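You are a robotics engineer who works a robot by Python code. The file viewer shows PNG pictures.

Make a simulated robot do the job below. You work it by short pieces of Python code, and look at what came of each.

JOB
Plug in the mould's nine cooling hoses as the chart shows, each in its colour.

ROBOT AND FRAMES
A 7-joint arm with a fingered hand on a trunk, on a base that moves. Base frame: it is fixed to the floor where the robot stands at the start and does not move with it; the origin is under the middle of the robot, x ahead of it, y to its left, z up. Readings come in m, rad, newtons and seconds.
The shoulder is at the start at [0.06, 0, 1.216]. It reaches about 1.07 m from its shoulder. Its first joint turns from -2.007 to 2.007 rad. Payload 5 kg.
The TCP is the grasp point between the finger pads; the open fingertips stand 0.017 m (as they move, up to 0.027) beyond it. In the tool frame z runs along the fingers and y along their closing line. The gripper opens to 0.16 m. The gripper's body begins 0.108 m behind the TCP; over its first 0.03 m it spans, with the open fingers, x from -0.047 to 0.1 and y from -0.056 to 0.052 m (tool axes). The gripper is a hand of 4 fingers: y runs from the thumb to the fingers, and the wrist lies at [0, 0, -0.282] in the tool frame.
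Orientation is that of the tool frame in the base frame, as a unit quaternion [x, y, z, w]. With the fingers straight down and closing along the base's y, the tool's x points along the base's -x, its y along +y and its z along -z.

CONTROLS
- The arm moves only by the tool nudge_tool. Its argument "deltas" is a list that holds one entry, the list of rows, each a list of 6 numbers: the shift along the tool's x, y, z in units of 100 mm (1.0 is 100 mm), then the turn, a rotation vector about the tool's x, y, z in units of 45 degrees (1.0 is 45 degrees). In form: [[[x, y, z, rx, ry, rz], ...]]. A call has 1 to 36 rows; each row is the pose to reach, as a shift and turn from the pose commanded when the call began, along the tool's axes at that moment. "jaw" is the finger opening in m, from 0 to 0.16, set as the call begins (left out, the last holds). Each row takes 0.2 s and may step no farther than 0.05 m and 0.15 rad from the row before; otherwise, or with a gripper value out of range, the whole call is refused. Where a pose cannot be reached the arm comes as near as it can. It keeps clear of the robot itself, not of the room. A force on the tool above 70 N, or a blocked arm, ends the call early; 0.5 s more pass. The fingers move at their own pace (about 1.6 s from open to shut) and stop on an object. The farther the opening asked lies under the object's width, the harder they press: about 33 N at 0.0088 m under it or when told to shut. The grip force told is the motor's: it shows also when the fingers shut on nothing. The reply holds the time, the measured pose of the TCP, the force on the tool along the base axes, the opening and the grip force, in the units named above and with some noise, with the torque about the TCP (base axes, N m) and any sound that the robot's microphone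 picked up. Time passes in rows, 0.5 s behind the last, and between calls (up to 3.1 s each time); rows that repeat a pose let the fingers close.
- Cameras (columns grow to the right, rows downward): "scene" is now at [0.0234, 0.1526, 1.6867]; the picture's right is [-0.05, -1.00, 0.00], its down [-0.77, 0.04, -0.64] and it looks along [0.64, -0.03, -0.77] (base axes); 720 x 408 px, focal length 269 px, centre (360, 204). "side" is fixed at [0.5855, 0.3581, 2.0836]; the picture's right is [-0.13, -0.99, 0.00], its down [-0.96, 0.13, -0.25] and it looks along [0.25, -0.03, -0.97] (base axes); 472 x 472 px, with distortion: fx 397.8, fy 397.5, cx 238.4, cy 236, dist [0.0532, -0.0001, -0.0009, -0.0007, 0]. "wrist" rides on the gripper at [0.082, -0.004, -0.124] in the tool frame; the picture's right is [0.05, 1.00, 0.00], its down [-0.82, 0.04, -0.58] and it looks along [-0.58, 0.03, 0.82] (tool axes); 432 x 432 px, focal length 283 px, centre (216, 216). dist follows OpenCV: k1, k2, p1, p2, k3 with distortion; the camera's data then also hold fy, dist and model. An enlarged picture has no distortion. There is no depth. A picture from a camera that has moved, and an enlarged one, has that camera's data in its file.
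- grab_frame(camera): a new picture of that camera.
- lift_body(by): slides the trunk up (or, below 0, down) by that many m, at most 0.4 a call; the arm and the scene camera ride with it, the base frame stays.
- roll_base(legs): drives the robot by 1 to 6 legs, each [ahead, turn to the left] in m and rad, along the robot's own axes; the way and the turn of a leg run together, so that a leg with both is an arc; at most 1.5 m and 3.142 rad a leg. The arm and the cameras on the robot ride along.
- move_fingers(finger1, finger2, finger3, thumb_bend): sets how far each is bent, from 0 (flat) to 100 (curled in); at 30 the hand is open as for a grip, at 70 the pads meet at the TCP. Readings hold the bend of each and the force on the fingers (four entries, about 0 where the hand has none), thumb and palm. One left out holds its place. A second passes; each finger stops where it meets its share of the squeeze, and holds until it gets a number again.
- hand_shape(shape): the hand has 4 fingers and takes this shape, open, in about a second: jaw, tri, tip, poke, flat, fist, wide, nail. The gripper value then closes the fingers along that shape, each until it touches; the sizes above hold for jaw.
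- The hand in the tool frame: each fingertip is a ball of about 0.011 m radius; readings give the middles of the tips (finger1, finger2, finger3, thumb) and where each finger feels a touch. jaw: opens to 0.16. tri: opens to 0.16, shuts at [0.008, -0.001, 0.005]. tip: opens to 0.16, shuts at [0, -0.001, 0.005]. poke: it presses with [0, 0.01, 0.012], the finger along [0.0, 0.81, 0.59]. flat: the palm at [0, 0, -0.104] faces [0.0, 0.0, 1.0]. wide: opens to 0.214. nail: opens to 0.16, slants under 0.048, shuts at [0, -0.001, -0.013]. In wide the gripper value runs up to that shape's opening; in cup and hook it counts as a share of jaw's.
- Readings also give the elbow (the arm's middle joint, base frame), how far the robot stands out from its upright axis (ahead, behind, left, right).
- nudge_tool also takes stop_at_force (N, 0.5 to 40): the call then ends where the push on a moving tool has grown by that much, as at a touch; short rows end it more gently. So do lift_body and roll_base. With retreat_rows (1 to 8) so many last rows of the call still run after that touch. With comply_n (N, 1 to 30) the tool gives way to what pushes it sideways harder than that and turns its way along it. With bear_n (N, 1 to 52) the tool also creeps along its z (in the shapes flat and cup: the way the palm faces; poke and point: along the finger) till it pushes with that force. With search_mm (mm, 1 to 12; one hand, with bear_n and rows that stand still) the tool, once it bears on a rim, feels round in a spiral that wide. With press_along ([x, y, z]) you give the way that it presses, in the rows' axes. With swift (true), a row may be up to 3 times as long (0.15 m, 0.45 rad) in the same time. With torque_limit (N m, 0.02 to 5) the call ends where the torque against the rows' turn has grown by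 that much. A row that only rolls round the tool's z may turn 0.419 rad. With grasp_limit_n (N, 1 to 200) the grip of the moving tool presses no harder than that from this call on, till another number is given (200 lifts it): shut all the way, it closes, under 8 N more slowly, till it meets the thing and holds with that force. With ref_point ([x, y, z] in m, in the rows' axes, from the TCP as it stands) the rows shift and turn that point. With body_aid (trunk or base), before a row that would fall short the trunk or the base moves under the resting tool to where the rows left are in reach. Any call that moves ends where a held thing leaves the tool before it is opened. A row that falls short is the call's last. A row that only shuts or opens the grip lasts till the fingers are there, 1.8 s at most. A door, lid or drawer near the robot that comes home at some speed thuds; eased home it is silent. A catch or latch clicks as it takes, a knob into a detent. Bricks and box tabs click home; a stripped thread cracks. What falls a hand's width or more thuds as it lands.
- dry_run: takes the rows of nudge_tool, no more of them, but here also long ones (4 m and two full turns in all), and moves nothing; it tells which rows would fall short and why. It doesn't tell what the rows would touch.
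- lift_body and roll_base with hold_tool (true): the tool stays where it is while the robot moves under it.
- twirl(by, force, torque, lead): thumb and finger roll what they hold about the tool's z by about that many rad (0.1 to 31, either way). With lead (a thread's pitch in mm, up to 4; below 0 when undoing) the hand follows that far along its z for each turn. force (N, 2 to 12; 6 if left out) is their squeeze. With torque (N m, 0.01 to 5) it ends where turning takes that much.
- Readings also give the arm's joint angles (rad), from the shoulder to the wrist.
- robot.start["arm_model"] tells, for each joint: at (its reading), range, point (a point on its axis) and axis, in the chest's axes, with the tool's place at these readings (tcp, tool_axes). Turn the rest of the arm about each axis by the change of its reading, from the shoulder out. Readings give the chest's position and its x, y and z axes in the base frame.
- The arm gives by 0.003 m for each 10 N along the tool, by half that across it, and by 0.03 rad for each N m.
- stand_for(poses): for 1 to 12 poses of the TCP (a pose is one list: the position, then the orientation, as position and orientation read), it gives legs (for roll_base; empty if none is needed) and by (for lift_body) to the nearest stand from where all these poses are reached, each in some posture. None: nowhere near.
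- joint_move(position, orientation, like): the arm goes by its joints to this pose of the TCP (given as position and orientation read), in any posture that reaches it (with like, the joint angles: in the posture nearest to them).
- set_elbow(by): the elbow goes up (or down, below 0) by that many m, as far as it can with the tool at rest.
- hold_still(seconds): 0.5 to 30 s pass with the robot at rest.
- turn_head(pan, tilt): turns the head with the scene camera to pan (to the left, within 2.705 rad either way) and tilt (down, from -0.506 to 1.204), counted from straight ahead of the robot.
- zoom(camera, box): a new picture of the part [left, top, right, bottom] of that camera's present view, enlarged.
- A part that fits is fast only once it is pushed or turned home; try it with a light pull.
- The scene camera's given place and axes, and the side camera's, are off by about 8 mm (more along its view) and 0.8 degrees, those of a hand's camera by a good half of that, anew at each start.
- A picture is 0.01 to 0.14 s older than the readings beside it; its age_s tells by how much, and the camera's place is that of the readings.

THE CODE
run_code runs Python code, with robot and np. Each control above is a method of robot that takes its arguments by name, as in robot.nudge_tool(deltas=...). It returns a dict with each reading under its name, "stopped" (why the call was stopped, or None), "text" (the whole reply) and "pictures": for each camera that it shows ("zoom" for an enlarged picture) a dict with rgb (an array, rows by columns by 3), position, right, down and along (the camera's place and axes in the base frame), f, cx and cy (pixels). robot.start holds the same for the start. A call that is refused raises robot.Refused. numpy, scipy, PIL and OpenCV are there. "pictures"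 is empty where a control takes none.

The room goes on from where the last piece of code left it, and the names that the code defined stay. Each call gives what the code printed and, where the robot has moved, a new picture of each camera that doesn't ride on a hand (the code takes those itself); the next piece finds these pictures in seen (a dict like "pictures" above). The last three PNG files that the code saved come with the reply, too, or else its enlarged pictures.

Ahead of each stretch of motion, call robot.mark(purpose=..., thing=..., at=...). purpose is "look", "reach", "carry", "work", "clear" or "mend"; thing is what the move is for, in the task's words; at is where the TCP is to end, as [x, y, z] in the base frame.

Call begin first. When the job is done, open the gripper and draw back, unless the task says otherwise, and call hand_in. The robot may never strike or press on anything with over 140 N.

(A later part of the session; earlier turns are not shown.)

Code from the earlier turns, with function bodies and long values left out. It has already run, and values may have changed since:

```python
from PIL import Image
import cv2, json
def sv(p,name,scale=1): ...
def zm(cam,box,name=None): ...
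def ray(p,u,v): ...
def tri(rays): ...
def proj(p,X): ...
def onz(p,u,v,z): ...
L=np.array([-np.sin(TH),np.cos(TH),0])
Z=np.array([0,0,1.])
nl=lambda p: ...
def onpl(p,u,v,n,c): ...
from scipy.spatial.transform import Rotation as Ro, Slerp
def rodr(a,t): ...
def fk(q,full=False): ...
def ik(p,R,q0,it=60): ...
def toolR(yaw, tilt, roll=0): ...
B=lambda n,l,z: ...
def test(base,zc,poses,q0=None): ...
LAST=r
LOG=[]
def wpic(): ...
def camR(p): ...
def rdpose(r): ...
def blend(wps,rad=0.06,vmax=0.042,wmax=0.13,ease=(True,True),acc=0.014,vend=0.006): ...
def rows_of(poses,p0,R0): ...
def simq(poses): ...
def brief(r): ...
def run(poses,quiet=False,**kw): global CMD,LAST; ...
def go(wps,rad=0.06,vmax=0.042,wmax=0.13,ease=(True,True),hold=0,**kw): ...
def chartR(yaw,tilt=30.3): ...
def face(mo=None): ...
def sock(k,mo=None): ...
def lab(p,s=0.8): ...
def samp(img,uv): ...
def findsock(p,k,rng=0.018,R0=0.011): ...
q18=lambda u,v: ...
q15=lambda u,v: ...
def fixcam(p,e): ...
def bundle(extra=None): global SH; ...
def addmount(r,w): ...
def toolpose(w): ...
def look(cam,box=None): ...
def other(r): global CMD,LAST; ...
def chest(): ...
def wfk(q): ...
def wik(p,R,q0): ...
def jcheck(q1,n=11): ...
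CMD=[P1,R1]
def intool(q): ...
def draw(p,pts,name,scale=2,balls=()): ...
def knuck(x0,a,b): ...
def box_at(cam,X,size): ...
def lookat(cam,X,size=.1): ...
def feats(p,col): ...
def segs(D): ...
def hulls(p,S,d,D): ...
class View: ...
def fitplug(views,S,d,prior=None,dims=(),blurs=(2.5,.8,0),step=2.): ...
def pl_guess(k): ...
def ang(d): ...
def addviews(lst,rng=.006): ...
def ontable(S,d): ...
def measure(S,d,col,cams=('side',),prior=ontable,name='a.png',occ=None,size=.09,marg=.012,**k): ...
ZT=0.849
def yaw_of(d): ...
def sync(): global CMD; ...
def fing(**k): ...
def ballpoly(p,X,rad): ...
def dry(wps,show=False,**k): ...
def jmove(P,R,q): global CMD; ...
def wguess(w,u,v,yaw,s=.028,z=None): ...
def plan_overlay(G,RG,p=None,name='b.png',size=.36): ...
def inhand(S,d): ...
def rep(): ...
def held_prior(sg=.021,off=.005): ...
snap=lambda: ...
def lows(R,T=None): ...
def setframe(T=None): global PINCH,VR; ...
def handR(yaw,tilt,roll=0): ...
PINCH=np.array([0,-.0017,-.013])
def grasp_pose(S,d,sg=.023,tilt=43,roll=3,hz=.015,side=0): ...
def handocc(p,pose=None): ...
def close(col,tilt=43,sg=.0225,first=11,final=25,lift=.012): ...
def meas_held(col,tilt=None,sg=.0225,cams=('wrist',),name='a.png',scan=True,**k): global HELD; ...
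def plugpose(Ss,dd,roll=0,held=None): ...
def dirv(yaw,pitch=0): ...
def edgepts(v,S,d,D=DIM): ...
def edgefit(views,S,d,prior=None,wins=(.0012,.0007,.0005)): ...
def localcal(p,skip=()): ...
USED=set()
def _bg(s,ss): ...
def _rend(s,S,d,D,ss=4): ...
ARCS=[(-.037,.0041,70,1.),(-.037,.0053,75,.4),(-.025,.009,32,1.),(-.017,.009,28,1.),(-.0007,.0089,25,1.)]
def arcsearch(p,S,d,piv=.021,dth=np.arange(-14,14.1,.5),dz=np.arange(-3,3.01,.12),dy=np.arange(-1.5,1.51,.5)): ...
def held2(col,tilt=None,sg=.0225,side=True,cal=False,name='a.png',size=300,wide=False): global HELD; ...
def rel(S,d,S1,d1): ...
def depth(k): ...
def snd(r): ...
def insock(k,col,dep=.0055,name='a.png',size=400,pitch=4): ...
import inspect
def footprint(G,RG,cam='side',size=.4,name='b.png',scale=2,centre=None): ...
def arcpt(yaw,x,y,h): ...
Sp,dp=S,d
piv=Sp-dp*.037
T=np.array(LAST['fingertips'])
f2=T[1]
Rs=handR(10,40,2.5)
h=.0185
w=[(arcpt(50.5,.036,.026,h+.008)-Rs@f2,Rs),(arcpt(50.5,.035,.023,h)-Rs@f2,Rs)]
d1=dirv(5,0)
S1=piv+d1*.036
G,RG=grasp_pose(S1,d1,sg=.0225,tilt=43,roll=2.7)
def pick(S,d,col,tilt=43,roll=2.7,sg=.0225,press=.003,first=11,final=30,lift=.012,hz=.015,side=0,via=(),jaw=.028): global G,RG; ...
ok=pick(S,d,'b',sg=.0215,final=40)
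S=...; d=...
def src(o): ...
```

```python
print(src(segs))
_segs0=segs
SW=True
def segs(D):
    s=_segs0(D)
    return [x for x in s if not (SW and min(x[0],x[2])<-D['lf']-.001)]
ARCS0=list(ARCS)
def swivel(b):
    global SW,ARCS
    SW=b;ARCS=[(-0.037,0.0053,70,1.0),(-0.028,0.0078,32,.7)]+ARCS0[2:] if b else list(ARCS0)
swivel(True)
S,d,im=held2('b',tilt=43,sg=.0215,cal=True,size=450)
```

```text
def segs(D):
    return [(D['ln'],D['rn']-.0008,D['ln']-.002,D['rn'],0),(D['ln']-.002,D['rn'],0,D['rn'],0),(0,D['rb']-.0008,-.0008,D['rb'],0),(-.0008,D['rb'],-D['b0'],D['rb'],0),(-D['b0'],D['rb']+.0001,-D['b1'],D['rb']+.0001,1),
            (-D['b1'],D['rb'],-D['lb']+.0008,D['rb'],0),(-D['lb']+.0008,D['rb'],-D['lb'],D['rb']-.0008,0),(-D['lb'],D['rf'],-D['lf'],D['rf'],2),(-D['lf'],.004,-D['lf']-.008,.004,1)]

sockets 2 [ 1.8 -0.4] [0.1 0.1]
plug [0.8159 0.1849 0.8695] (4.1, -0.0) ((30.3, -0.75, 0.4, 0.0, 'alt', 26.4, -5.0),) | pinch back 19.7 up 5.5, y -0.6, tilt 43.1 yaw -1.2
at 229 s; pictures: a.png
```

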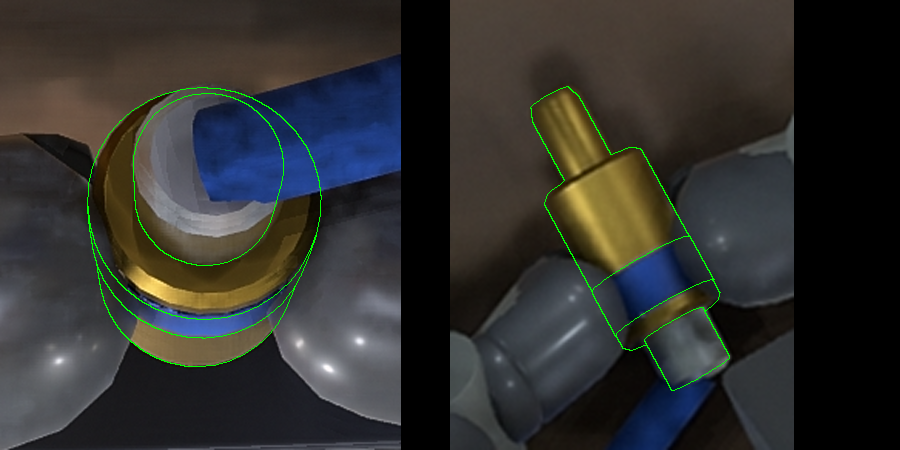

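```python
fc,fn,fl=face()
def prepose(k,roll=0,gap=.025): return plugpose(sock(k)-fn*gap,fn,roll)
Pp,Rp=prepose('B',roll=5)
robot.mark(purpose='carry',thing='blue hose, second plug, to port B',at=(Pp+fn*.025).tolist())
P0,R0=CMD
wps=[(P0+Z*.06+L*.01,R0),(Pp-fn*.06-fl*.10+Z*.012,Rp),(Pp-fn*.035+Z*.004,Rp),(Pp,Rp)]
poses=dry(wps,show=True,rad=.04,vmax=.03)
r=run(poses);rep()
S,d,im=held2('b',cal=True,size=400)
print('off',(np.array([(S-sock('B'))@v for v in (fn,fl,Z)])*1e3).round(1))
sv(look('wrist'),'b.png',1.5)
```

```text
14 rows
[[ 0.42  1.31  0.44  2.    0.24 -0.93 -1.83  0.  ]
 [ 0.34  1.17  0.49  2.09  0.42 -0.92 -1.85  0.  ]
 [ 0.14  1.12  0.54  2.03  0.7  -0.95 -1.88  0.  ]
 [-0.04  1.13  0.56  1.89  0.94 -0.94 -1.96  0.  ]
 [-0.16  1.2   0.55  1.67  1.07 -0.87 -2.11  0.  ]]
t 232.3 nl [0.8907 0.4541 0.9685] err [ 2.722  -1.4144 -2.0545] F [-1.2  0.1 -0.9] T [-0.01 -0.01 -0.03] gap 0.1312 grip 27.8 q [-0.16  1.2   0.55  1.63  1.09 -0.84 -2.16]  
 pinch z 0.9795 ff [0.1, 27.5, 0.1, 0.0, 27.5, 0.0] touch [None, [-0.0014, 0.0079, -0.0039], None, [-0.0017, -0.0099, -0.0054]] tips [[30.4, 123.7, -15.5], [-0.4, 13.7, -11.1], [-30.1, 125.2, -17.2], [0.5, -19.0, -13.8]]
sockets 2 [0.3 1.5] [0.1 0.4]
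plug [0.9009 0.4538 0.9671] (2.5, -9.2) ((27.9, -0.5, 0.3, 0.0, 'alt', 22.6, 5.0),) | pinch back 20.4 up 7.4, y -0.6, tilt 52.5 yaw 0.7
off [-23.4  -0.5  -6.9]
at 232 s; pictures: scene, side, a.png, b.png
```

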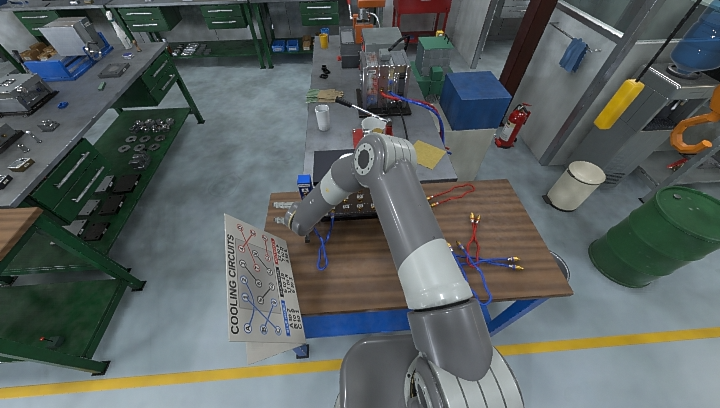

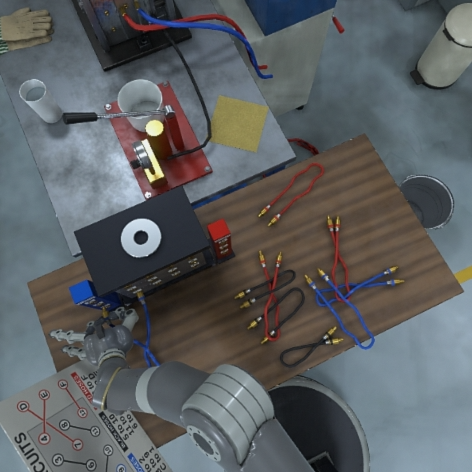

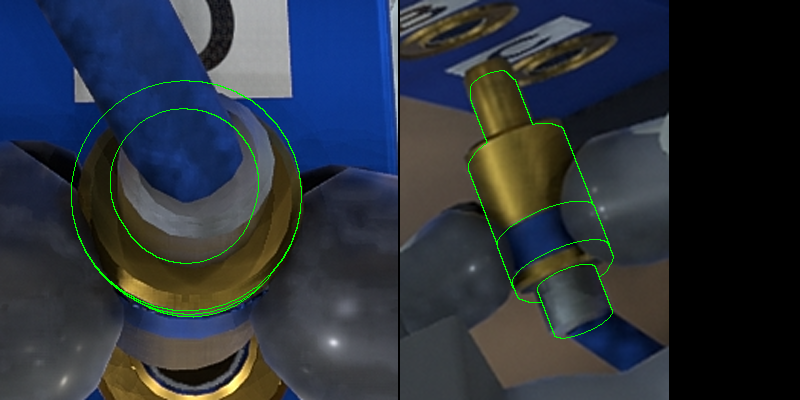

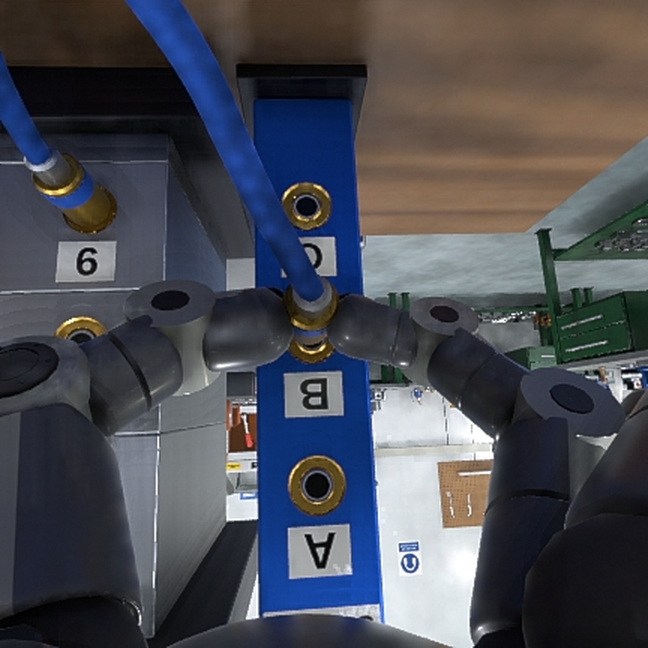

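```python
COL='b'
def arcsearch(p,S,d,piv=.021,dth=np.arange(-14,14.1,.5),dz=np.arange(-3,3.01,.12),dy=np.arange(-1.5,1.51,.5)):
    k=p['f']/((S-p['position'])@p['along']);I=lab(p,max(1.,round(k*1.2e-4,1)))*np.array([.5,1,1],np.float32);gy,gx=np.gradient(I,axis=(0,1));gx=(gx*k*1e-3).astype(np.float32);gy=(gy*k*1e-3).astype(np.float32)
    C=S-d*piv;y=np.cross(Z,d);y/=np.linalg.norm(y);best=[];up0=np.cross(d,y)
    cv_={'b':np.array([0,.1,-1.]),'r':np.array([-.1,1.,-.2]),'k':np.array([-.55,-.1,-.83])}[COL]
    arcs=[(-.028,.0053,70,1.,np.array([0,.1,1.])),(-.025,.009,32,1.3,cv_),(-.017,.009,28,1.6,-cv_),(-.0007,.0089,25,1.,None),(-.0364,.0053,70,.7,None)]
    if not SW: arcs.append((-.037,.0041,70,.8,None))
    for t in dth:
        dd=rodr(y,-np.radians(t))@d;V=p['position']-C;V-=dd*(V@dd);V/=np.linalg.norm(V);W=np.cross(dd,V);tot=0
        for s,r_,half,wt,sg_ in arcs:
            a=np.radians(np.linspace(-half,half,11));E=np.cos(a)[:,None]*V+np.sin(a)[:,None]*W;X=C+dd*(s+piv)+E*r_
            tn=proj(p,X+np.cross(dd,E)*1e-4)-proj(p,X);nr=np.c_[-tn[:,1],tn[:,0]];nr/=np.linalg.norm(nr,axis=1)[:,None]
            nr*=np.sign(((proj(p,X+E*1e-4)-proj(p,X))*nr).sum(1))[:,None]
            uv=proj(p,X[None,None]+dz[:,None,None,None]*1e-3*up0+dy[None,:,None,None]*1e-3*y).astype(np.float32)
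            sh=uv.shape;u=uv[...,0].reshape(sh[0],-1);v=uv[...,1].reshape(sh[0],-1)
            g=cv2.remap(gx,u,v,cv2.INTER_LINEAR).reshape(*sh[:3],3)*nr[:,0,None]+cv2.remap(gy,u,v,cv2.INTER_LINEAR).reshape(*sh[:3],3)*nr[:,1,None]
            m=np.linalg.norm(g,axis=-1) if sg_ is None else g@sg_
            tot=tot+wt*(np.sign(m)*np.sqrt(np.minimum(np.abs(m),80))).mean(-1)
        i,j=np.unravel_index(tot.argmax(),tot.shape);best.append((tot.max(),t,dz[i],dy[j]))
    sc,t,z_,y_=max(best);dd=rodr(y,-np.radians(t))@d;alt=max([b for b in best if abs(b[1]-t)>3] or [(0,0,0,0)])
    return C+up0*z_*1e-3+y*y_*1e-3+dd*piv,dd,(round(float(sc),1),float(t),round(float(z_),1),float(y_),'alt',round(float(alt[0]),1),float(alt[1]))
S,d,im=held2('b',tilt=43,sg=.020,cal=True,size=450)
def offs(S,k): return (np.array([(S-sock(k))@v for v in (fn,fl,Z)])*1e3).round(1)
print('off',offs(S,'B'),'tip',offs(S+d*.014,'B'))
```

```text
sockets 2 [0.3 1.5] [0.1 0.4]
plug [0.9021 0.4525 0.9722] (-0.3, 1.1) ((26.2, 0.0, 0.1, 0.0, 'alt', 25.2, 4.25),) | pinch back 19.9 up 5.8, y -0.8, tilt 42.0 yaw -1.1
off [-22.3  -1.8  -1.8] tip [-8.3 -1.8 -1.5]
at 232 s; pictures: a.png
```

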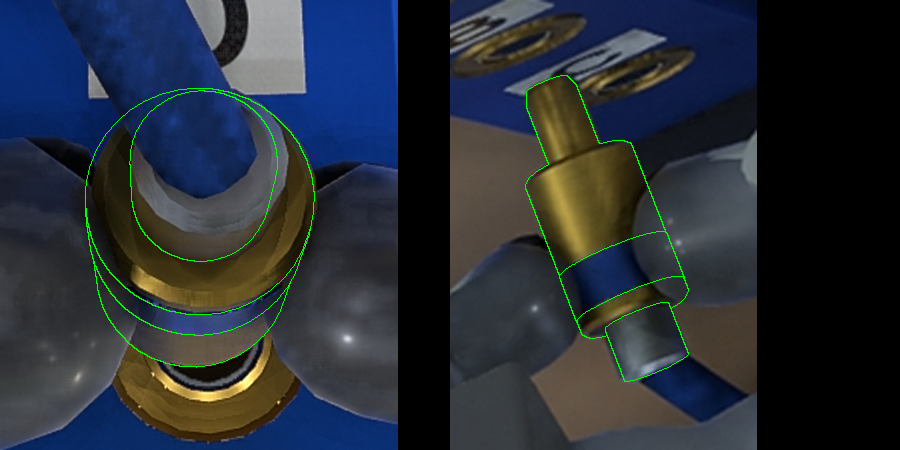

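```python
def enter(k,S,d,gap1=.0165,gap2=.003,stop=5):
    P1,R1=rel(S,d,sock(k)-fn*gap1,fn);P0,R0=CMD
    sl=Slerp([0,1],Ro.from_matrix([R0,R1]));n0=max(2,int(np.ceil(np.linalg.norm(P1-P0)/.004)))
    ps=[(P0+(P1-P0)*t+((P1-P0)-fn*((P1-P0)@fn))*(min(1,1.6*t)-t),sl(min(1,1.6*t)).as_matrix()) for t in np.arange(1,n0+1)/n0]
    ps+=[(P1+fn*x,R1) for x in np.linspace(0,gap1-gap2,6)[1:]]
    r=run(ps,stop_at_force=stop);snd(r);return r
robot.mark(purpose='work',thing='blue hose plug, port B',at=(CMD[0]+fn*.022).tolist())
r=enter('B',S,d);rep()
S,d,m=insock('B','b',pitch=0)
```

```text
t 234.3 nl [0.9045 0.4563 0.9729] err [0. 0. 0.] F [ 3.  -0.9 -1.1] T [-0.03  0.01  0.  ] gap 0.1312 grip 27.3 q [-0.17  1.2   0.53  1.58  1.12 -0.78 -2.22] STOP stopped in row 7: the force on the tool changed by as much as was asked; the commanded pose now lies on the row's line, as far along as the tool got 
  >> ["stopped in row 7: the force on the tool changed by as much as was asked; the commanded pose now lies on the row's line, as far along as the tool got"]
 pinch z 0.9823 ff [0.1, 27.3, 0.1, 0.1, 27.3, 0.1] touch [None, [-0.0023, 0.0074, -0.0041], None, [-0.0014, -0.0106, -0.0055]] tips [[30.4, 123.7, -15.5], [-0.4, 13.7, -11.1], [-30.1, 125.2, -17.2], [0.5, -19.0, -13.8]]
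sockets 1 [-0.1  1.5] [0. 0.]
gap 7.5 mm dir (-1.1, -0.5) (28.0, 0.40000000000000924, 0.5, 0.8, 'alt', 16.1, 6.400000000000013) pinch back 21.4 left -0.7 up 5.9
at 234 s; pictures: scene, side, a.png
```

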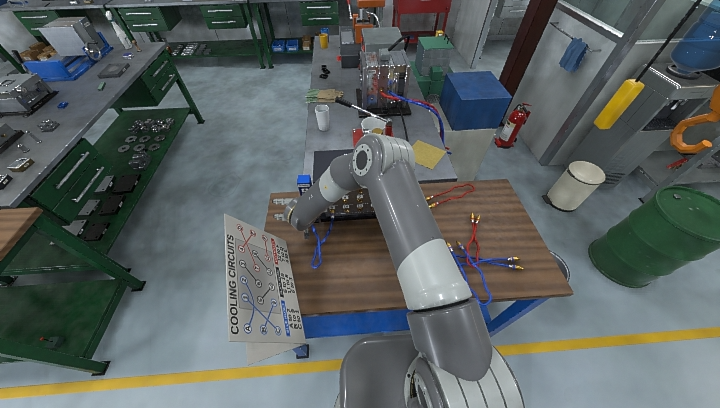

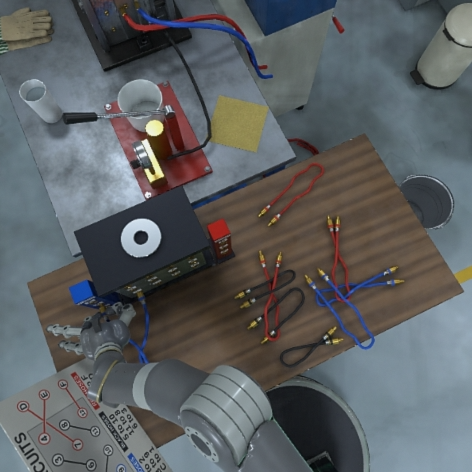

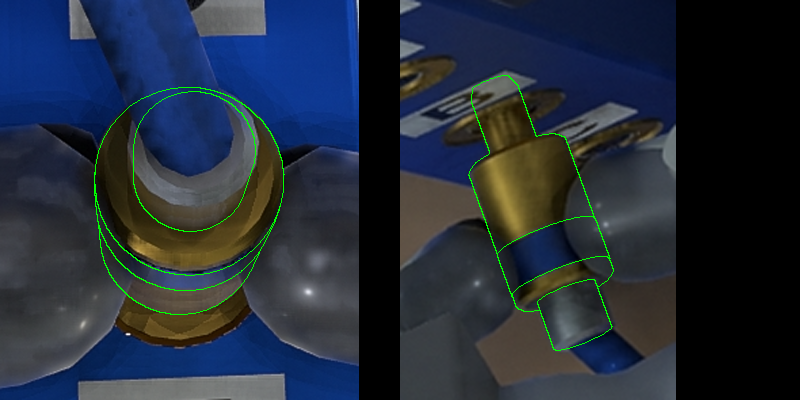

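```python
P0,R0=CMD[0].copy(),CMD[1].copy()
r=run([(P0+fn*x+Z*.2*min(max(x-.002,0),.010),R0) for x in (.004,.009,.014,.017)]);snd(r);rep()
S,d,m=insock('B','b',pitch=0)
```

```text
t 235.6 nl [0.9113 0.456  0.9732] err [-10.1666  -0.2457  -1.7   ] F [-12.8  -1.4  -1. ] T [ 0.02 -0.02 -0.01] gap 0.1312 grip 30.6 q [-0.17  1.21  0.52  1.55  1.16 -0.74 -2.28]  
 pinch z 0.9825 ff [0.1, 29.1, 0.0, 0.0, 31.0, 0.1] touch [None, [-0.0013, 0.0075, -0.004], None, [-0.0003, -0.0102, -0.003]] tips [[30.4, 123.7, -15.5], [-0.4, 13.7, -11.1], [-30.1, 125.2, -17.2], [0.5, -19.0, -13.8]]
sockets 1 [1.2 0.6] [0. 0.]
gap 1.9 mm dir (-1.3, -0.5) (24.3, 0.40000000000000924, 0.7, 0.8, 'alt', 15.3, -2.7999999999999936) pinch back 18.9 left -0.7 up 6.8
at 236 s; pictures: scene, side, a.png
```

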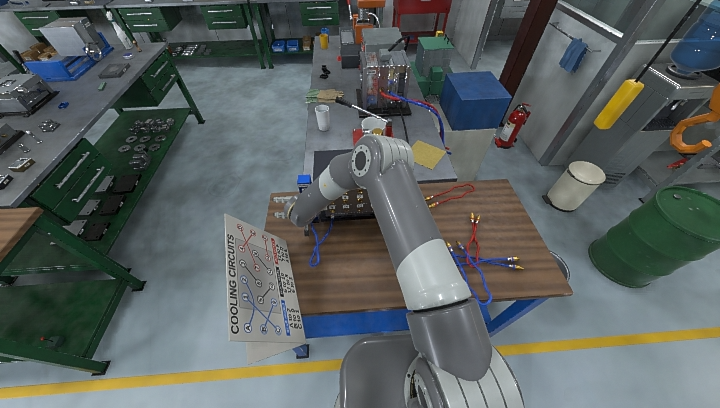

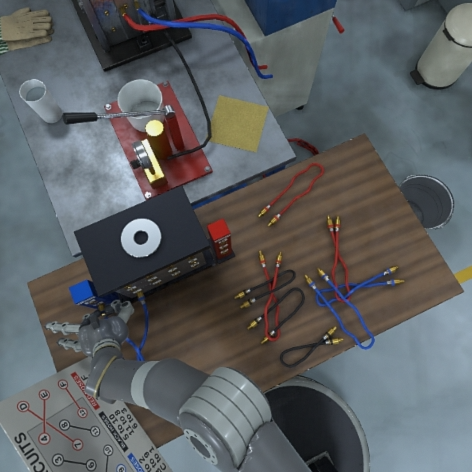

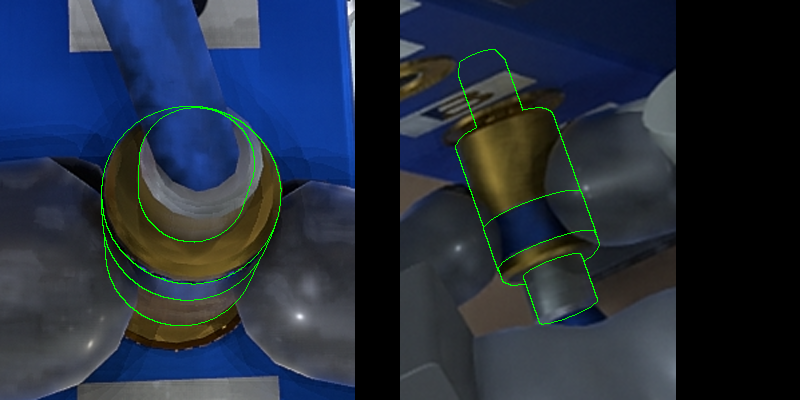

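```python
P0,R0=CMD[0].copy(),CMD[1].copy()
r=run([(P0+fn*x+Z*.15*x,R0) for x in (.004,.007)]);snd(r);rep()
S,d,m=insock('B','b',pitch=0,dep=.001)
```

```text
t 236.4 nl [0.9175 0.4561 0.9745] err [-10.9373  -0.133   -1.45  ] F [-16.2  -3.5   1. ] T [-0.04 -0.07 -0.02] gap 0.1312 grip 32.0 q [-0.18  1.21  0.52  1.53  1.17 -0.73 -2.3 ]  {'heard': 'snap'}
  >> ['heard: snap']
 pinch z 0.9842 ff [0.1, 30.0, 0.0, 0.0, 33.1, 0.0] touch [None, [0.0005, 0.007, -0.0022], None, [0.0024, -0.0096, -0.0017]] tips [[30.4, 123.7, -15.5], [-0.5, 14.2, -11.8], [-30.1, 125.2, -17.2], [0.5, -19.0, -13.8]]
sockets 1 [-0.3  1. ] [0. 0.]
gap 0.1 mm dir (-0.7, -1.3) (25.0, 8.881784197001252e-15, 0.7, 0.40000000000000013, 'alt', 15.6, -3.199999999999994) pinch back 14.7 left -0.2 up 8.4
at 236 s; pictures: scene, side, a.png
```

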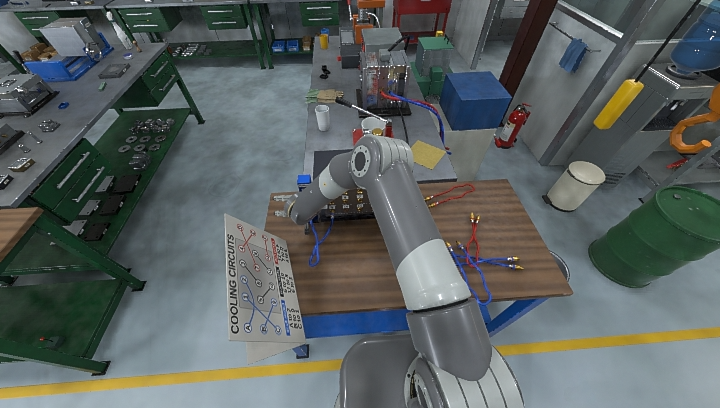

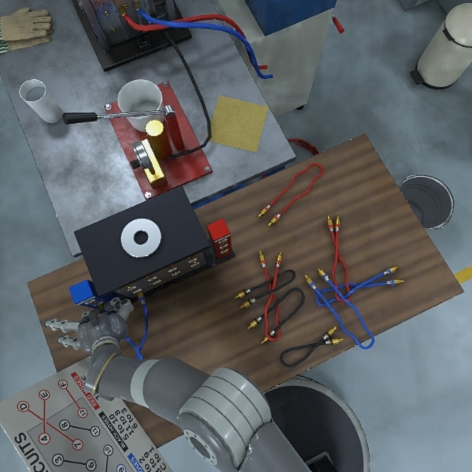

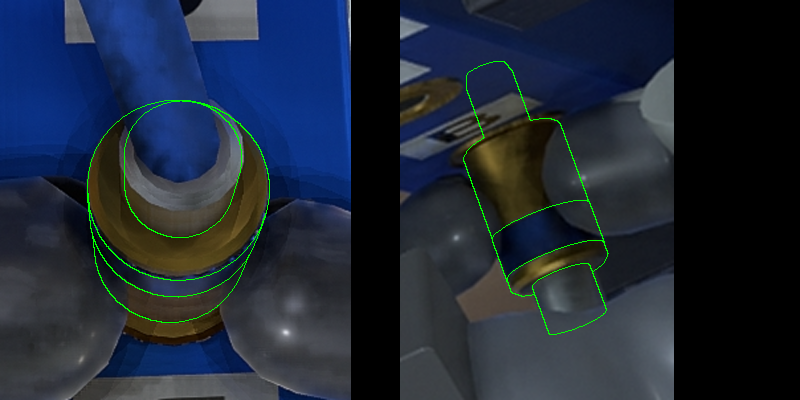

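```python
USED.add('B')
sv(lookat('side',B(.75,.02,ZT),.36),'a.png',2)
sv(lookat('side',B(.70,-.24,ZT),.45),'b.png',2)
sv(lookat('scene',B(.72,-.10,ZT),.6),'c.png',1.6)
```

```text
at 236 s; pictures: a.png, b.png, c.png
```

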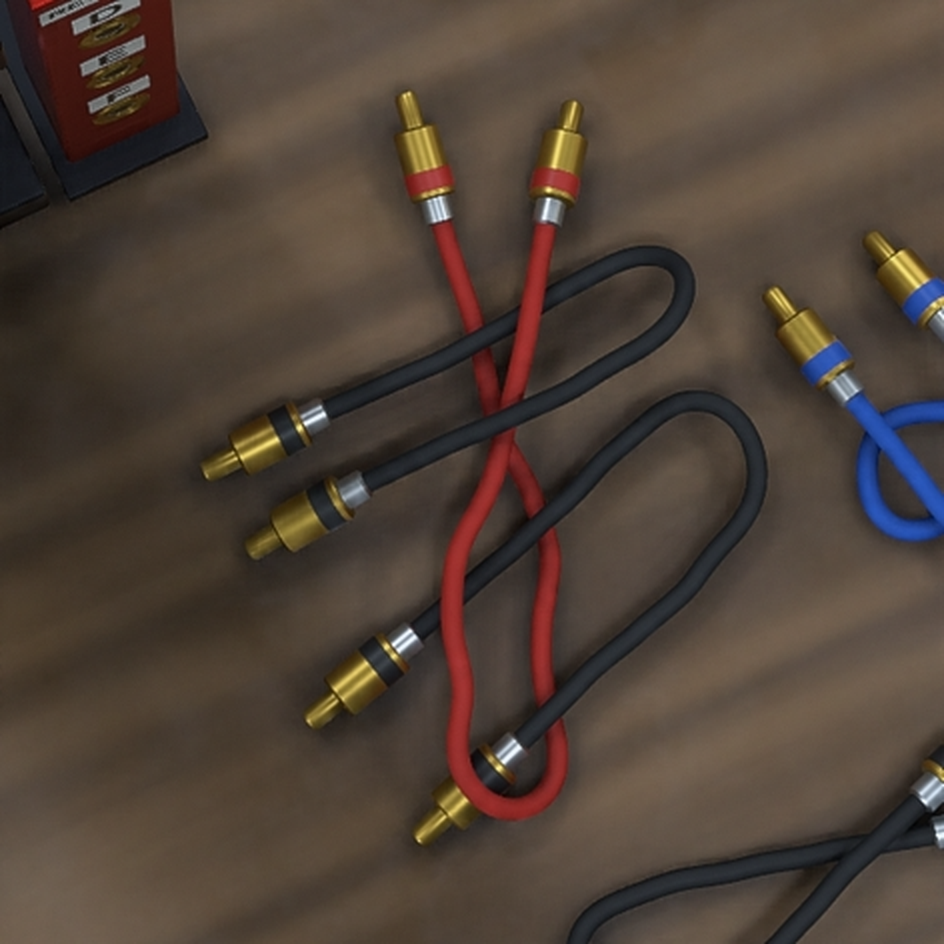

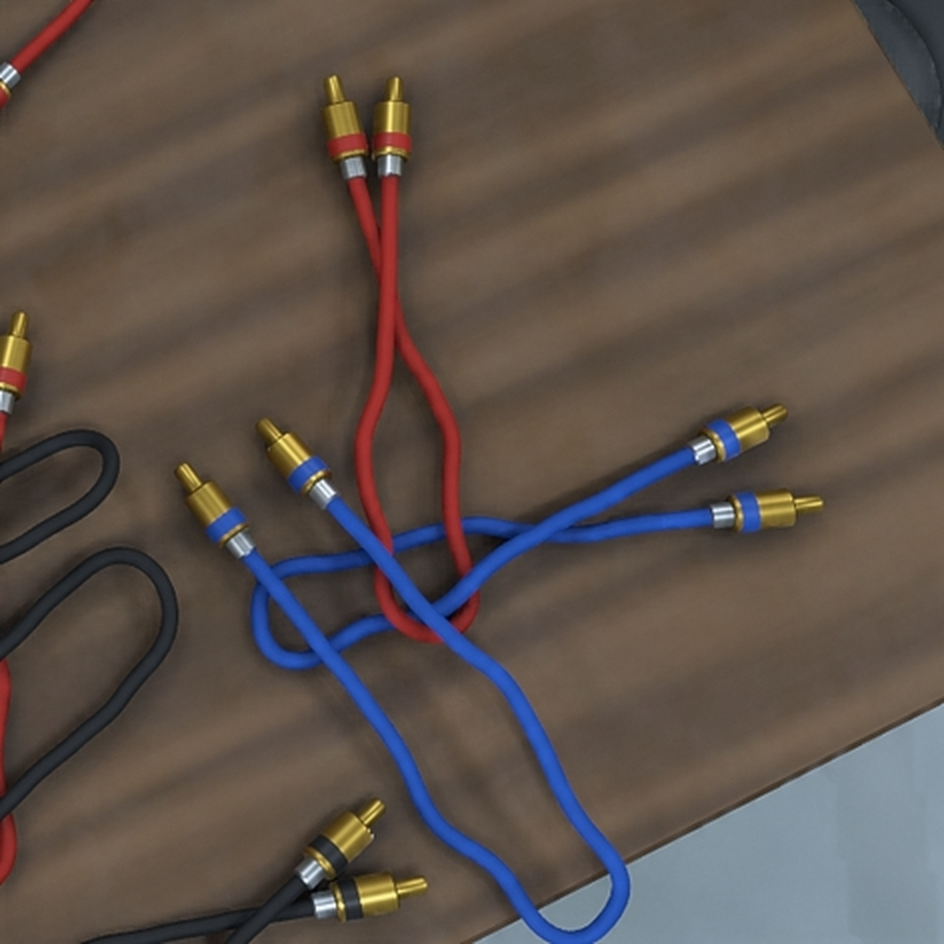

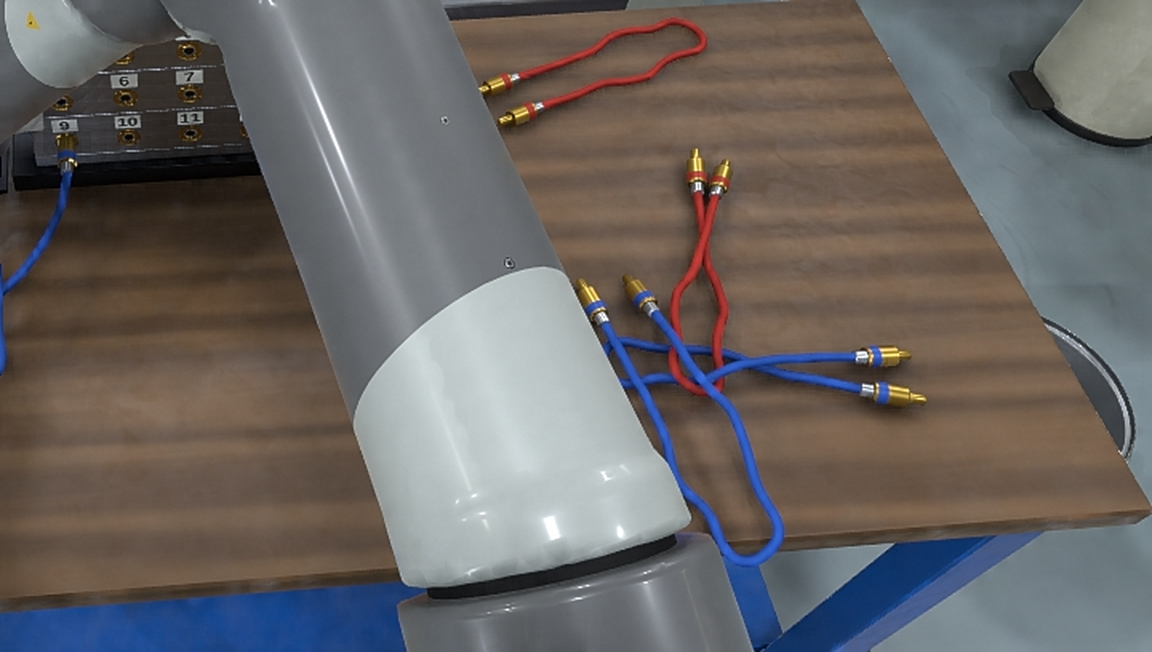

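```python
w=look('wrist');P,R=toolpose(wpic())
def ontoolx(w,u,v,x):
    dvec=w['along']+w['right']*(u-w['cx'])/w['f']+w['down']*(v-w['cy'])/w['f'];o=R.T@(w['position']-P);dv=R.T@dvec;return o+dv*(x-o[0])/dv[0]
for nme,(u,v),x in [('th IP',(170,298),.0135),('th MCP',(15,365),.016),('f2 DIP',(443,312),.011),('f2 PIP',(572,398),.012)]:
    print(nme,ontoolx(w,u/1.5,v/1.5,x).round(4))
q=lookat('side',P+R@np.array([0,.03,-.06]),.3);im=cv2.resize(q['rgb'],None,fx=2,fy=2,interpolation=cv2.INTER_CUBIC)
sv(w,'b.png',2)
Image.fromarray(im).save('a.png')
```

```text
th IP [ 0.0135 -0.0403 -0.0213]
th MCP [ 0.016  -0.063  -0.0546]
f2 DIP [ 0.011   0.0395 -0.0176]
f2 PIP [ 0.012   0.0615 -0.053 ]
at 236 s; pictures: b.png, a.png
```

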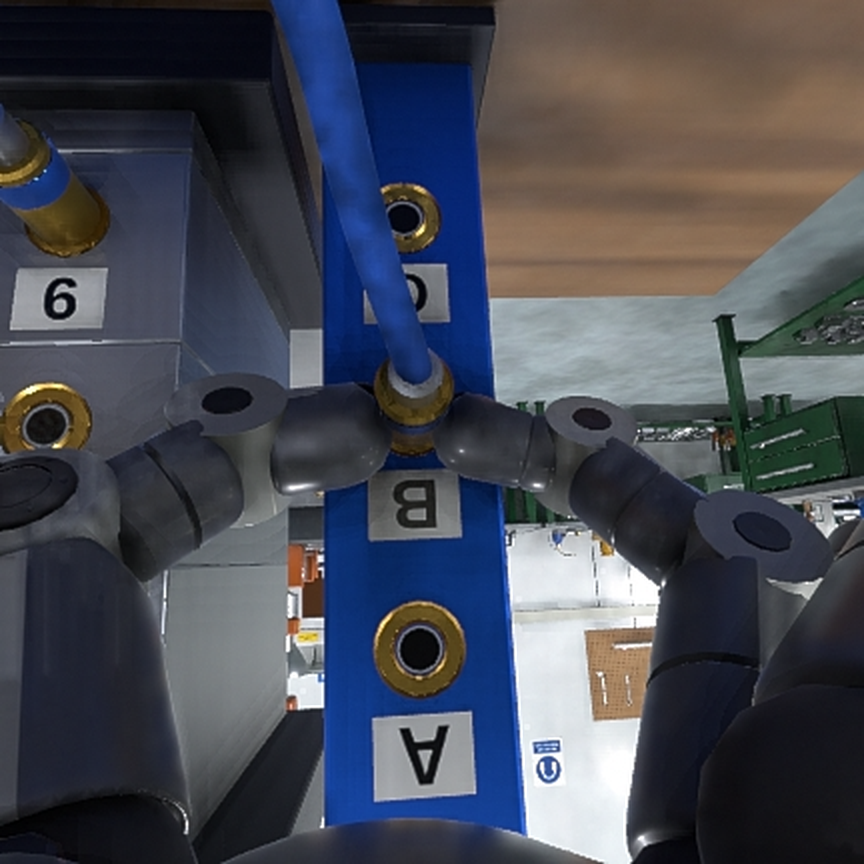

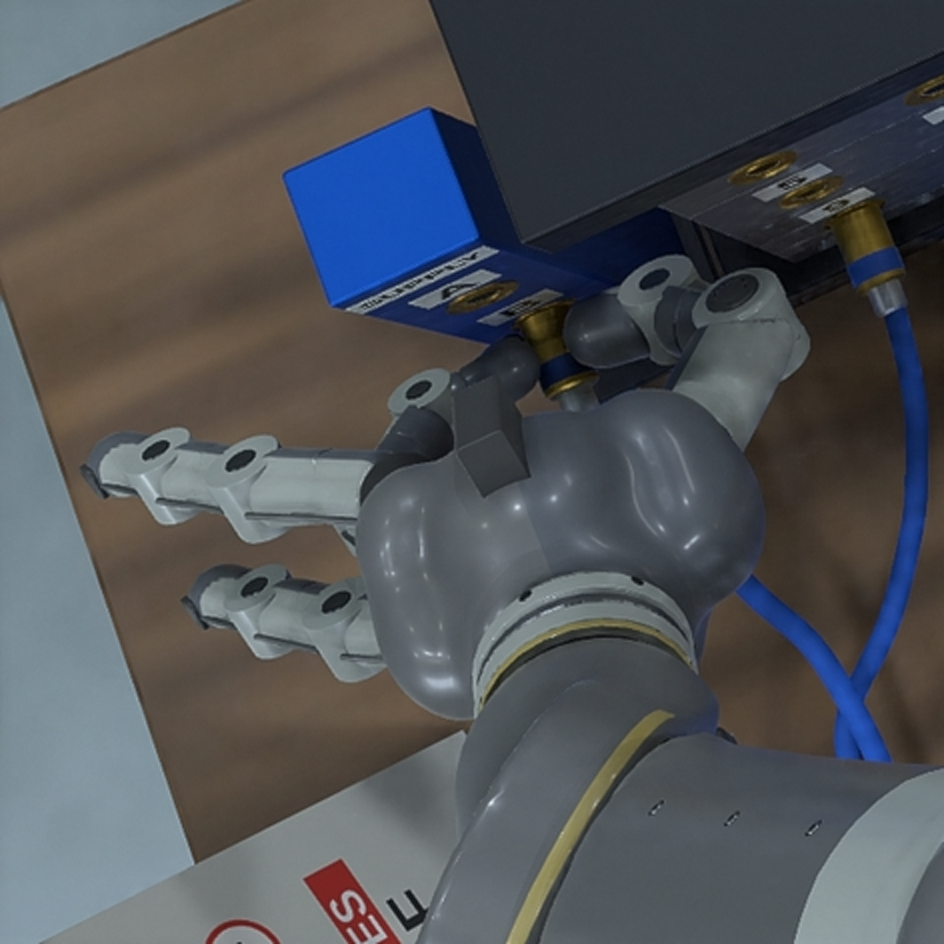

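```python
def parse(t):
    d_={}
    for l in t.split('\n'):
        if ':' in l:
            k,v=l.split(':',1);d_[k]=v.strip()
    return d_
prev=None
for i,t in enumerate(LOG):
    d_=parse(t)
    if 'bend' not in d_: continue
    b=eval(d_['bend'])
    if d_.get('shape') in('nail','fingers') or True:
        if b[2]>36 or (prev and prev>36):
            print(i,d_['time'],d_.get('shape'),b,d_['finger forces'],d_['finger_gap'],(np.array(eval(d_['fingertips']))*1e3).round(0).tolist())
    prev=b[2]
```

```text
64.0, 100.0, 62.0] [0.0, 0.1, 0.1, 0.0, 1.0, 0.1] 0.1401 [[30.0, 123.0, -13.0], [0.0, 22.0, 7.0], [-31.0, -25.0, -52.0], [0.0, -29.0, 4.0]]
20 51.1 fingers [1.0, 64.0, 100.0, 61.0] [0.0, 0.0, 0.0, 0.0, 0.4, 0.0] 0.1422 [[30.0, 124.0, -14.0], [0.0, 22.0, 7.0], [-31.0, -25.0, -52.0], [0.0, -29.0, 4.0]]
21 52.9 fingers [1.0, 64.0, 100.0, 62.0] [0.0, 0.3, 0.1, 0.0, 0.7, 0.0] 0.1417 [[30.0, 124.0, -14.0], [0.0, 22.0, 7.0], [-31.0, -25.0, -52.0], [0.0, -29.0, 4.0]]
22 54.0 fingers [1.0, 64.0, 100.0, 78.0] [0.0, 19.5, 0.0, 0.0, 21.7, 0.0] 0.1154 [[30.0, 124.0, -14.0], [0.0, 22.0, 6.0], [-31.0, -25.0, -52.0], [0.0, -2.0, -2.0]]
23 55.2 fingers [1.0, 66.0, 100.0, 83.0] [0.0, 0.0, 0.0, 0.1, 0.1, 0.0] 0.109 [[30.0, 124.0, -14.0], [0.0, 20.0, 6.0], [-31.0, -25.0, -52.0], [0.0, 4.0, -6.0]]
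24 56.5 fingers [1.0, 63.0, 100.0, 58.0] [0.0, 0.0, 0.0, 0.0, 0.4, 0.0] 0.1443 [[30.0, 124.0, -15.0], [0.0, 25.0, 6.0], [-31.0, -25.0, -52.0], [0.0, -30.0, -0.0]]
25 58.7 fingers [0.0, 63.0, 100.0, 64.0] [0.1, 0.0, 0.1, 0.0, 0.0, 0.0] 0.1402 [[30.0, 125.0, -14.0], [0.0, 25.0, 6.0], [-31.0, -25.0, -52.0], [0.0, -26.0, 4.0]]
26 60.2 fingers [0.0, 63.0, 100.0, 62.0] [0.0, 0.1, 0.1, 0.0, 1.2, 0.0] 0.1421 [[30.0, 125.0, -14.0], [0.0, 25.0, 6.0], [-31.0, -25.0, -52.0], [-1.0, -28.0, 4.0]]
27 61.5 fingers [0.0, 72.0, 100.0, 59.0] [0.1, 0.2, 0.0, 0.1, 0.0, 0.0] 0.1428 [[30.0, 125.0, -14.0], [-1.0, 7.0, 2.0], [-31.0, -25.0, -52.0], [-0.0, -29.0, 1.0]]
28 63.2 fingers [0.0, 66.0, 100.0, 66.0] [0.0, 0.1, 0.0, 0.0, 1.1, 0.0] 0.1362 [[30.0, 125.0, -14.0], [0.0, 18.0, 7.0], [-31.0, -25.0, -52.0], [-0.0, -22.0, 4.0]]
29 64.6 fingers [0.0, 66.0, 100.0, 67.0] [0.0, 0.0, 0.0, 0.0, 1.0, 0.1] 0.1342 [[30.0, 125.0, -14.0], [-0.0, 19.0, 6.0], [-31.0, -25.0, -52.0], [-1.0, -20.0, 4.0]]
30 65.5 fingers [0.0, 66.0, 100.0, 66.0] [0.1, 0.0, 0.0, 0.0, 0.2, 0.0] 0.1362 [[30.0, 125.0, -14.0], [-0.0, 19.0, 6.0], [-31.0, -25.0, -52.0], [-0.0, -22.0, 4.0]]
31 66.1 fingers [0.0, 66.0, 100.0, 66.0] [0.0, 0.0, 0.0, 0.0, 0.8, 0.0] 0.1358 [[30.0, 125.0, -14.0], [-0.0, 19.0, 6.0], [-31.0, -25.0, -52.0], [-1.0, -21.0, 4.0]]
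32 67.3 fingers [0.0, 69.0, 100.0, 67.0] [0.0, 6.0, 0.1, 0.1, 5.9, 0.0] 0.1304 [[30.0, 125.0, -14.0], [-0.0, 13.0, 6.0], [-31.0, -25.0, -52.0], [0.0, -16.0, 2.0]]
33 69.3 fingers [0.0, 73.0, 100.0, 38.0] [0.0, 0.0, 0.0, 0.0, 0.0, 0.0] 0.1305 [[30.0, 125.0, -14.0], [0.0, 4.0, 2.0], [-31.0, -25.0, -52.0], [0.0, -16.0, 2.0]]
34 71.2 fingers [0.0, 72.0, 100.0, 68.0] [0.0, 0.0, 0.1, 0.0, 0.0, 0.0] 0.1267 [[30.0, 125.0, -14.0], [0.0, 6.0, 3.0], [-31.0, -25.0, -52.0], [0.0, -12.0, -2.0]]
35 72.1 nail [4.0, 31.0, 11.0, 32.0] [0.0, 0.0, 0.1, 0.1, 0.1, 0.0] 0.1603 [[30.0, 120.0, -11.0], [0.0, 90.0, 8.0], [-30.0, 115.0, -7.0], [0.0, -89.0, 5.0]]
47 91.1 fingers [0.0, 68.0, 76.0, 46.0] [0.0, 0.1, 0.0, 0.0, 0.0, 0.0] 0.1417 [[30.0, 127.0, -16.0], [0.0, 25.0, -11.0], [-29.0, -8.0, 3.0], [0.0, -27.0, -13.0]]
48 91.8 fingers [0.0, 68.0, 79.0, 46.0] [0.0, 0.0, 0.0, 0.0, 0.0, 0.0] 0.1417 [[30.0, 127.0, -16.0], [0.0, 25.0, -11.0], [-30.0, -13.0, -5.0], [0.0, -27.0, -13.0]]
49 92.5 nail [1.0, 69.0, 4.0, 92.0] [0.0, 0.0, 0.0, 0.0, 0.0, 0.0] 0.0403 [[31.0, 125.0, -16.0], [-0.0, 23.0, -12.0], [-30.0, 122.0, -13.0], [0.0, -34.0, -12.0]]
51 97.5 fingers [0.0, 71.0, 86.0, 47.0] [0.0, 0.1, 0.0, 0.0, 0.0, 0.1] 0.1401 [[30.0, 126.0, -16.0], [-0.0, 19.0, -13.0], [-30.0, -23.0, -19.0], [0.0, -26.0, -15.0]]
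52 99.6 fingers [0.0, 71.0, 97.0, 47.0] [0.1, 0.0, 0.0, 0.0, 0.9, 0.0] 0.1399 [[30.0, 126.0, -16.0], [-0.0, 19.0, -13.0], [-31.0, -26.0, -45.0], [0.0, -26.0, -15.0]]
53 100.7 fingers [0.0, 71.0, 100.0, 54.0] [0.0, 0.0, 0.1, 0.0, 0.0, 0.0] 0.14 [[30.0, 126.0, -16.0], [-0.0, 19.0, -13.0], [-30.0, -25.0, -53.0], [1.0, -26.0, -14.0]]
54 101.6 nail [1.0, 31.0, 10.0, 32.0] [0.0, 0.0, 0.0, 0.1, 0.1, 0.0] 0.159 [[29.0, 125.0, -15.0], [-1.0, 89.0, 7.0], [-30.0, 114.0, -7.0], [-0.0, -89.0, 5.0]]
58 105.8 fingers [0.0, 68.0, 52.0, 50.0] [0.0, 0.0, 0.0, 0.0, 0.0, 0.0] 0.1464 [[30.0, 126.0, -16.0], [-0.0, 26.0, -12.0], [-31.0, 44.0, 14.0], [0.0, -33.0, -14.0]]
59 106.8 fingers [0.0, 68.0, 72.0, 42.0] [0.1, 0.1, 0.1, 0.0, 0.1, 0.1] 0.1465 [[30.0, 126.0, -16.0], [-0.0, 26.0, -12.0], [-30.0, 6.0, 6.0], [0.0, -33.0, -13.0]]
60 107.8 fingers [0.0, 68.0, 82.0, 45.0] [0.0, 0.0, 0.0, 0.0, 0.0, 0.0] 0.146 [[30.0, 126.0, -16.0], [-0.0, 26.0, -12.0], [-30.0, -18.0, -10.0], [0.0, -32.0, -14.0]]
61 108.8 fingers [0.0, 68.0, 88.0, 45.0] [0.1, 0.1, 0.0, 0.1, 0.1, 0.0] 0.146 [[30.0, 126.0, -16.0], [-0.0, 26.0, -12.0], [-30.0, -23.0, -23.0], [0.0, -32.0, -14.0]]
62 109.8 fingers [0.0, 68.0, 93.0, 45.0] [0.0, 0.1, 0.1, 0.0, 0.1, 0.0] 0.146 [[30.0, 126.0, -16.0], [-0.0, 26.0, -12.0], [-30.0, -27.0, -35.0], [0.0, -32.0, -14.0]]
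63 111.6 fingers [0.0, 68.0, 100.0, 45.0] [0.0, 0.1, 0.1, 0.0, 0.0, 0.0] 0.146 [[30.0, 126.0, -16.0], [-0.0, 26.0, -12.0], [-30.0, -26.0, -53.0], [0.0, -32.0, -14.0]]
64 113.9 fingers [0.0, 68.0, 100.0, 45.0] [0.1, 0.0, 0.1, 0.0, 1.7, 0.0] 0.146 [[30.0, 126.0, -16.0], [-0.0, 26.0, -12.0], [-30.0, -26.0, -53.0], [0.0, -32.0, -14.0]]
65 114.7 fingers [0.0, 68.0, 100.0, 45.0] [0.1, 0.0, 0.0, 0.1, 4.3, 0.1] 0.1459 [[30.0, 126.0, -16.0], [-0.0, 26.0, -12.0], [-30.0, -26.0, -53.0], [0.0, -32.0, -14.0]]
66 115.4 fingers [0.0, 68.0, 100.0, 45.0] [0.1, 0.1, 0.0, 0.1, 6.0, 0.1] 0.1459 [[30.0, 126.0, -16.0], [-0.0, 26.0, -12.0], [-30.0, -26.0, -53.0], [0.0, -32.0, -14.0]]
67 116.6 fingers [0.0, 68.0, 100.0, 45.0] [0.1, 0.1, 0.1, 0.0, 0.0, 0.1] 0.1464 [[30.0, 126.0, -16.0], [-0.0, 26.0, -12.0], [-30.0, -26.0, -53.0], [0.0, -32.0, -14.0]]
68 117.9 fingers [0.0, 62.0, 100.0, 85.0] [0.1, 0.0, 0.0, 0.0, 0.0, 0.0] 0.124 [[30.0, 126.0, -16.0], [-1.0, 30.0, -2.0], [-30.0, -26.0, -53.0], [0.0, -9.0, -7.0]]
69 118.7 fingers [0.0, 57.0, 100.0, 81.0] [0.0, 0.0, 0.0, 0.0, 0.1, 0.0] 0.1064 [[30.0, 126.0, -16.0], [-0.0, 39.0, 3.0], [-30.0, -26.0, -53.0], [-0.0, 9.0, -15.0]]
70 119.6 fingers [0.0, 54.0, 100.0, 78.0] [0.1, 0.1, 0.1, 0.0, 0.0, 0.0] 0.1089 [[30.0, 126.0, -16.0], [0.0, 43.0, 6.0], [-30.0, -26.0, -53.0], [-0.0, 6.0, -13.0]]
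71 120.2 fingers [0.0, 54.0, 100.0, 77.0] [0.0, 0.0, 0.0, 0.1, 0.0, 0.0] 0.1094 [[30.0, 126.0, -16.0], [0.0, 43.0, 6.0], [-30.0, -26.0, -53.0], [0.0, 6.0, -13.0]]
72 121.2 fingers [0.0, 55.0, 100.0, 72.0] [0.0, 0.1, 0.0, 0.1, 0.0, 0.0] 0.1223 [[30.0, 126.0, -16.0], [0.0, 40.0, 7.0], [-30.0, -26.0, -53.0], [-0.0, -5.0, -0.0]]
73 121.8 fingers [0.0, 55.0, 100.0, 72.0] [0.0, 0.1, 0.1, 0.1, 0.0, 0.1] 0.1238 [[30.0, 126.0, -16.0], [0.0, 40.0, 7.0], [-30.0, -26.0, -53.0], [0.0, -8.0, 2.0]]
74 122.7 fingers [0.0, 55.0, 100.0, 74.0] [0.0, 0.0, 0.1, 0.0, 0.0, 0.0] 0.1204 [[30.0, 126.0, -16.0], [0.0, 40.0, 7.0], [-30.0, -26.0, -53.0], [-0.0, -5.0, -0.0]]
75 123.6 fingers [0.0, 55.0, 100.0, 76.0] [0.0, 0.1, 0.0, 0.0, 0.1, 0.0] 0.1159 [[30.0, 126.0, -16.0], [0.0, 40.0, 7.0], [-30.0, -26.0, -53.0], [-0.0, -0.0, -2.0]]
76 124.7 fingers [0.0, 55.0, 100.0, 76.0] [0.0, 0.0, 0.0, 0.0, 0.0, 0.1] 0.1159 [[30.0, 126.0, -16.0], [0.0, 40.0, 7.0], [-30.0, -26.0, -53.0], [-0.0, -0.0, -2.0]]
77 126.1 fingers [0.0, 55.0, 100.0, 76.0] [0.0, 1.1, 0.0, 0.0, 0.0, 0.0] 0.1159 [[30.0, 126.0, -16.0], [0.0, 40.0, 6.0], [-30.0, -26.0, -53.0], [-0.0, -0.0, -2.0]]
78 126.8 fingers [0.0, 55.0, 100.0, 76.0] [0.0, 0.0, 0.1, 0.1, 0.8, 0.0] 0.1163 [[30.0, 126.0, -16.0], [0.0, 41.0, 6.0], [-30.0, -26.0, -53.0], [-0.0, -0.0, -3.0]]
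79 128.1 fingers [0.0, 58.0, 100.0, 76.0] [0.1, 5.2, 0.0, 0.1, 0.7, 0.0] 0.1166 [[30.0, 126.0, -16.0], [0.0, 34.0, 9.0], [-30.0, -26.0, -53.0], [0.0, -0.0, -2.0]]
80 129.5 fingers [0.0, 52.0, 100.0, 73.0] [0.1, 4.1, 0.0, 0.1, 0.1, 0.1] 0.1179 [[30.0, 126.0, -16.0], [-1.0, 44.0, 10.0], [-30.0, -26.0, -53.0], [0.0, -2.0, -3.0]]
81 130.8 fingers [0.0, 53.0, 100.0, 72.0] [0.1, 0.1, 0.0, 0.0, 0.0, 0.0] 0.1175 [[30.0, 126.0, -16.0], [-0.0, 43.0, 7.0], [-30.0, -26.0, -53.0], [-1.0, -2.0, -5.0]]
82 131.7 nail [1.0, 33.0, 3.0, 33.0] [0.1, 0.1, 0.1, 0.0, 0.0, 0.0] 0.1466 [[30.0, 125.0, -15.0], [1.0, 84.0, 6.0], [-30.0, 123.0, -14.0], [1.0, -89.0, 5.0]]
at 236 s; pictures: none, as the robot has not moved
```

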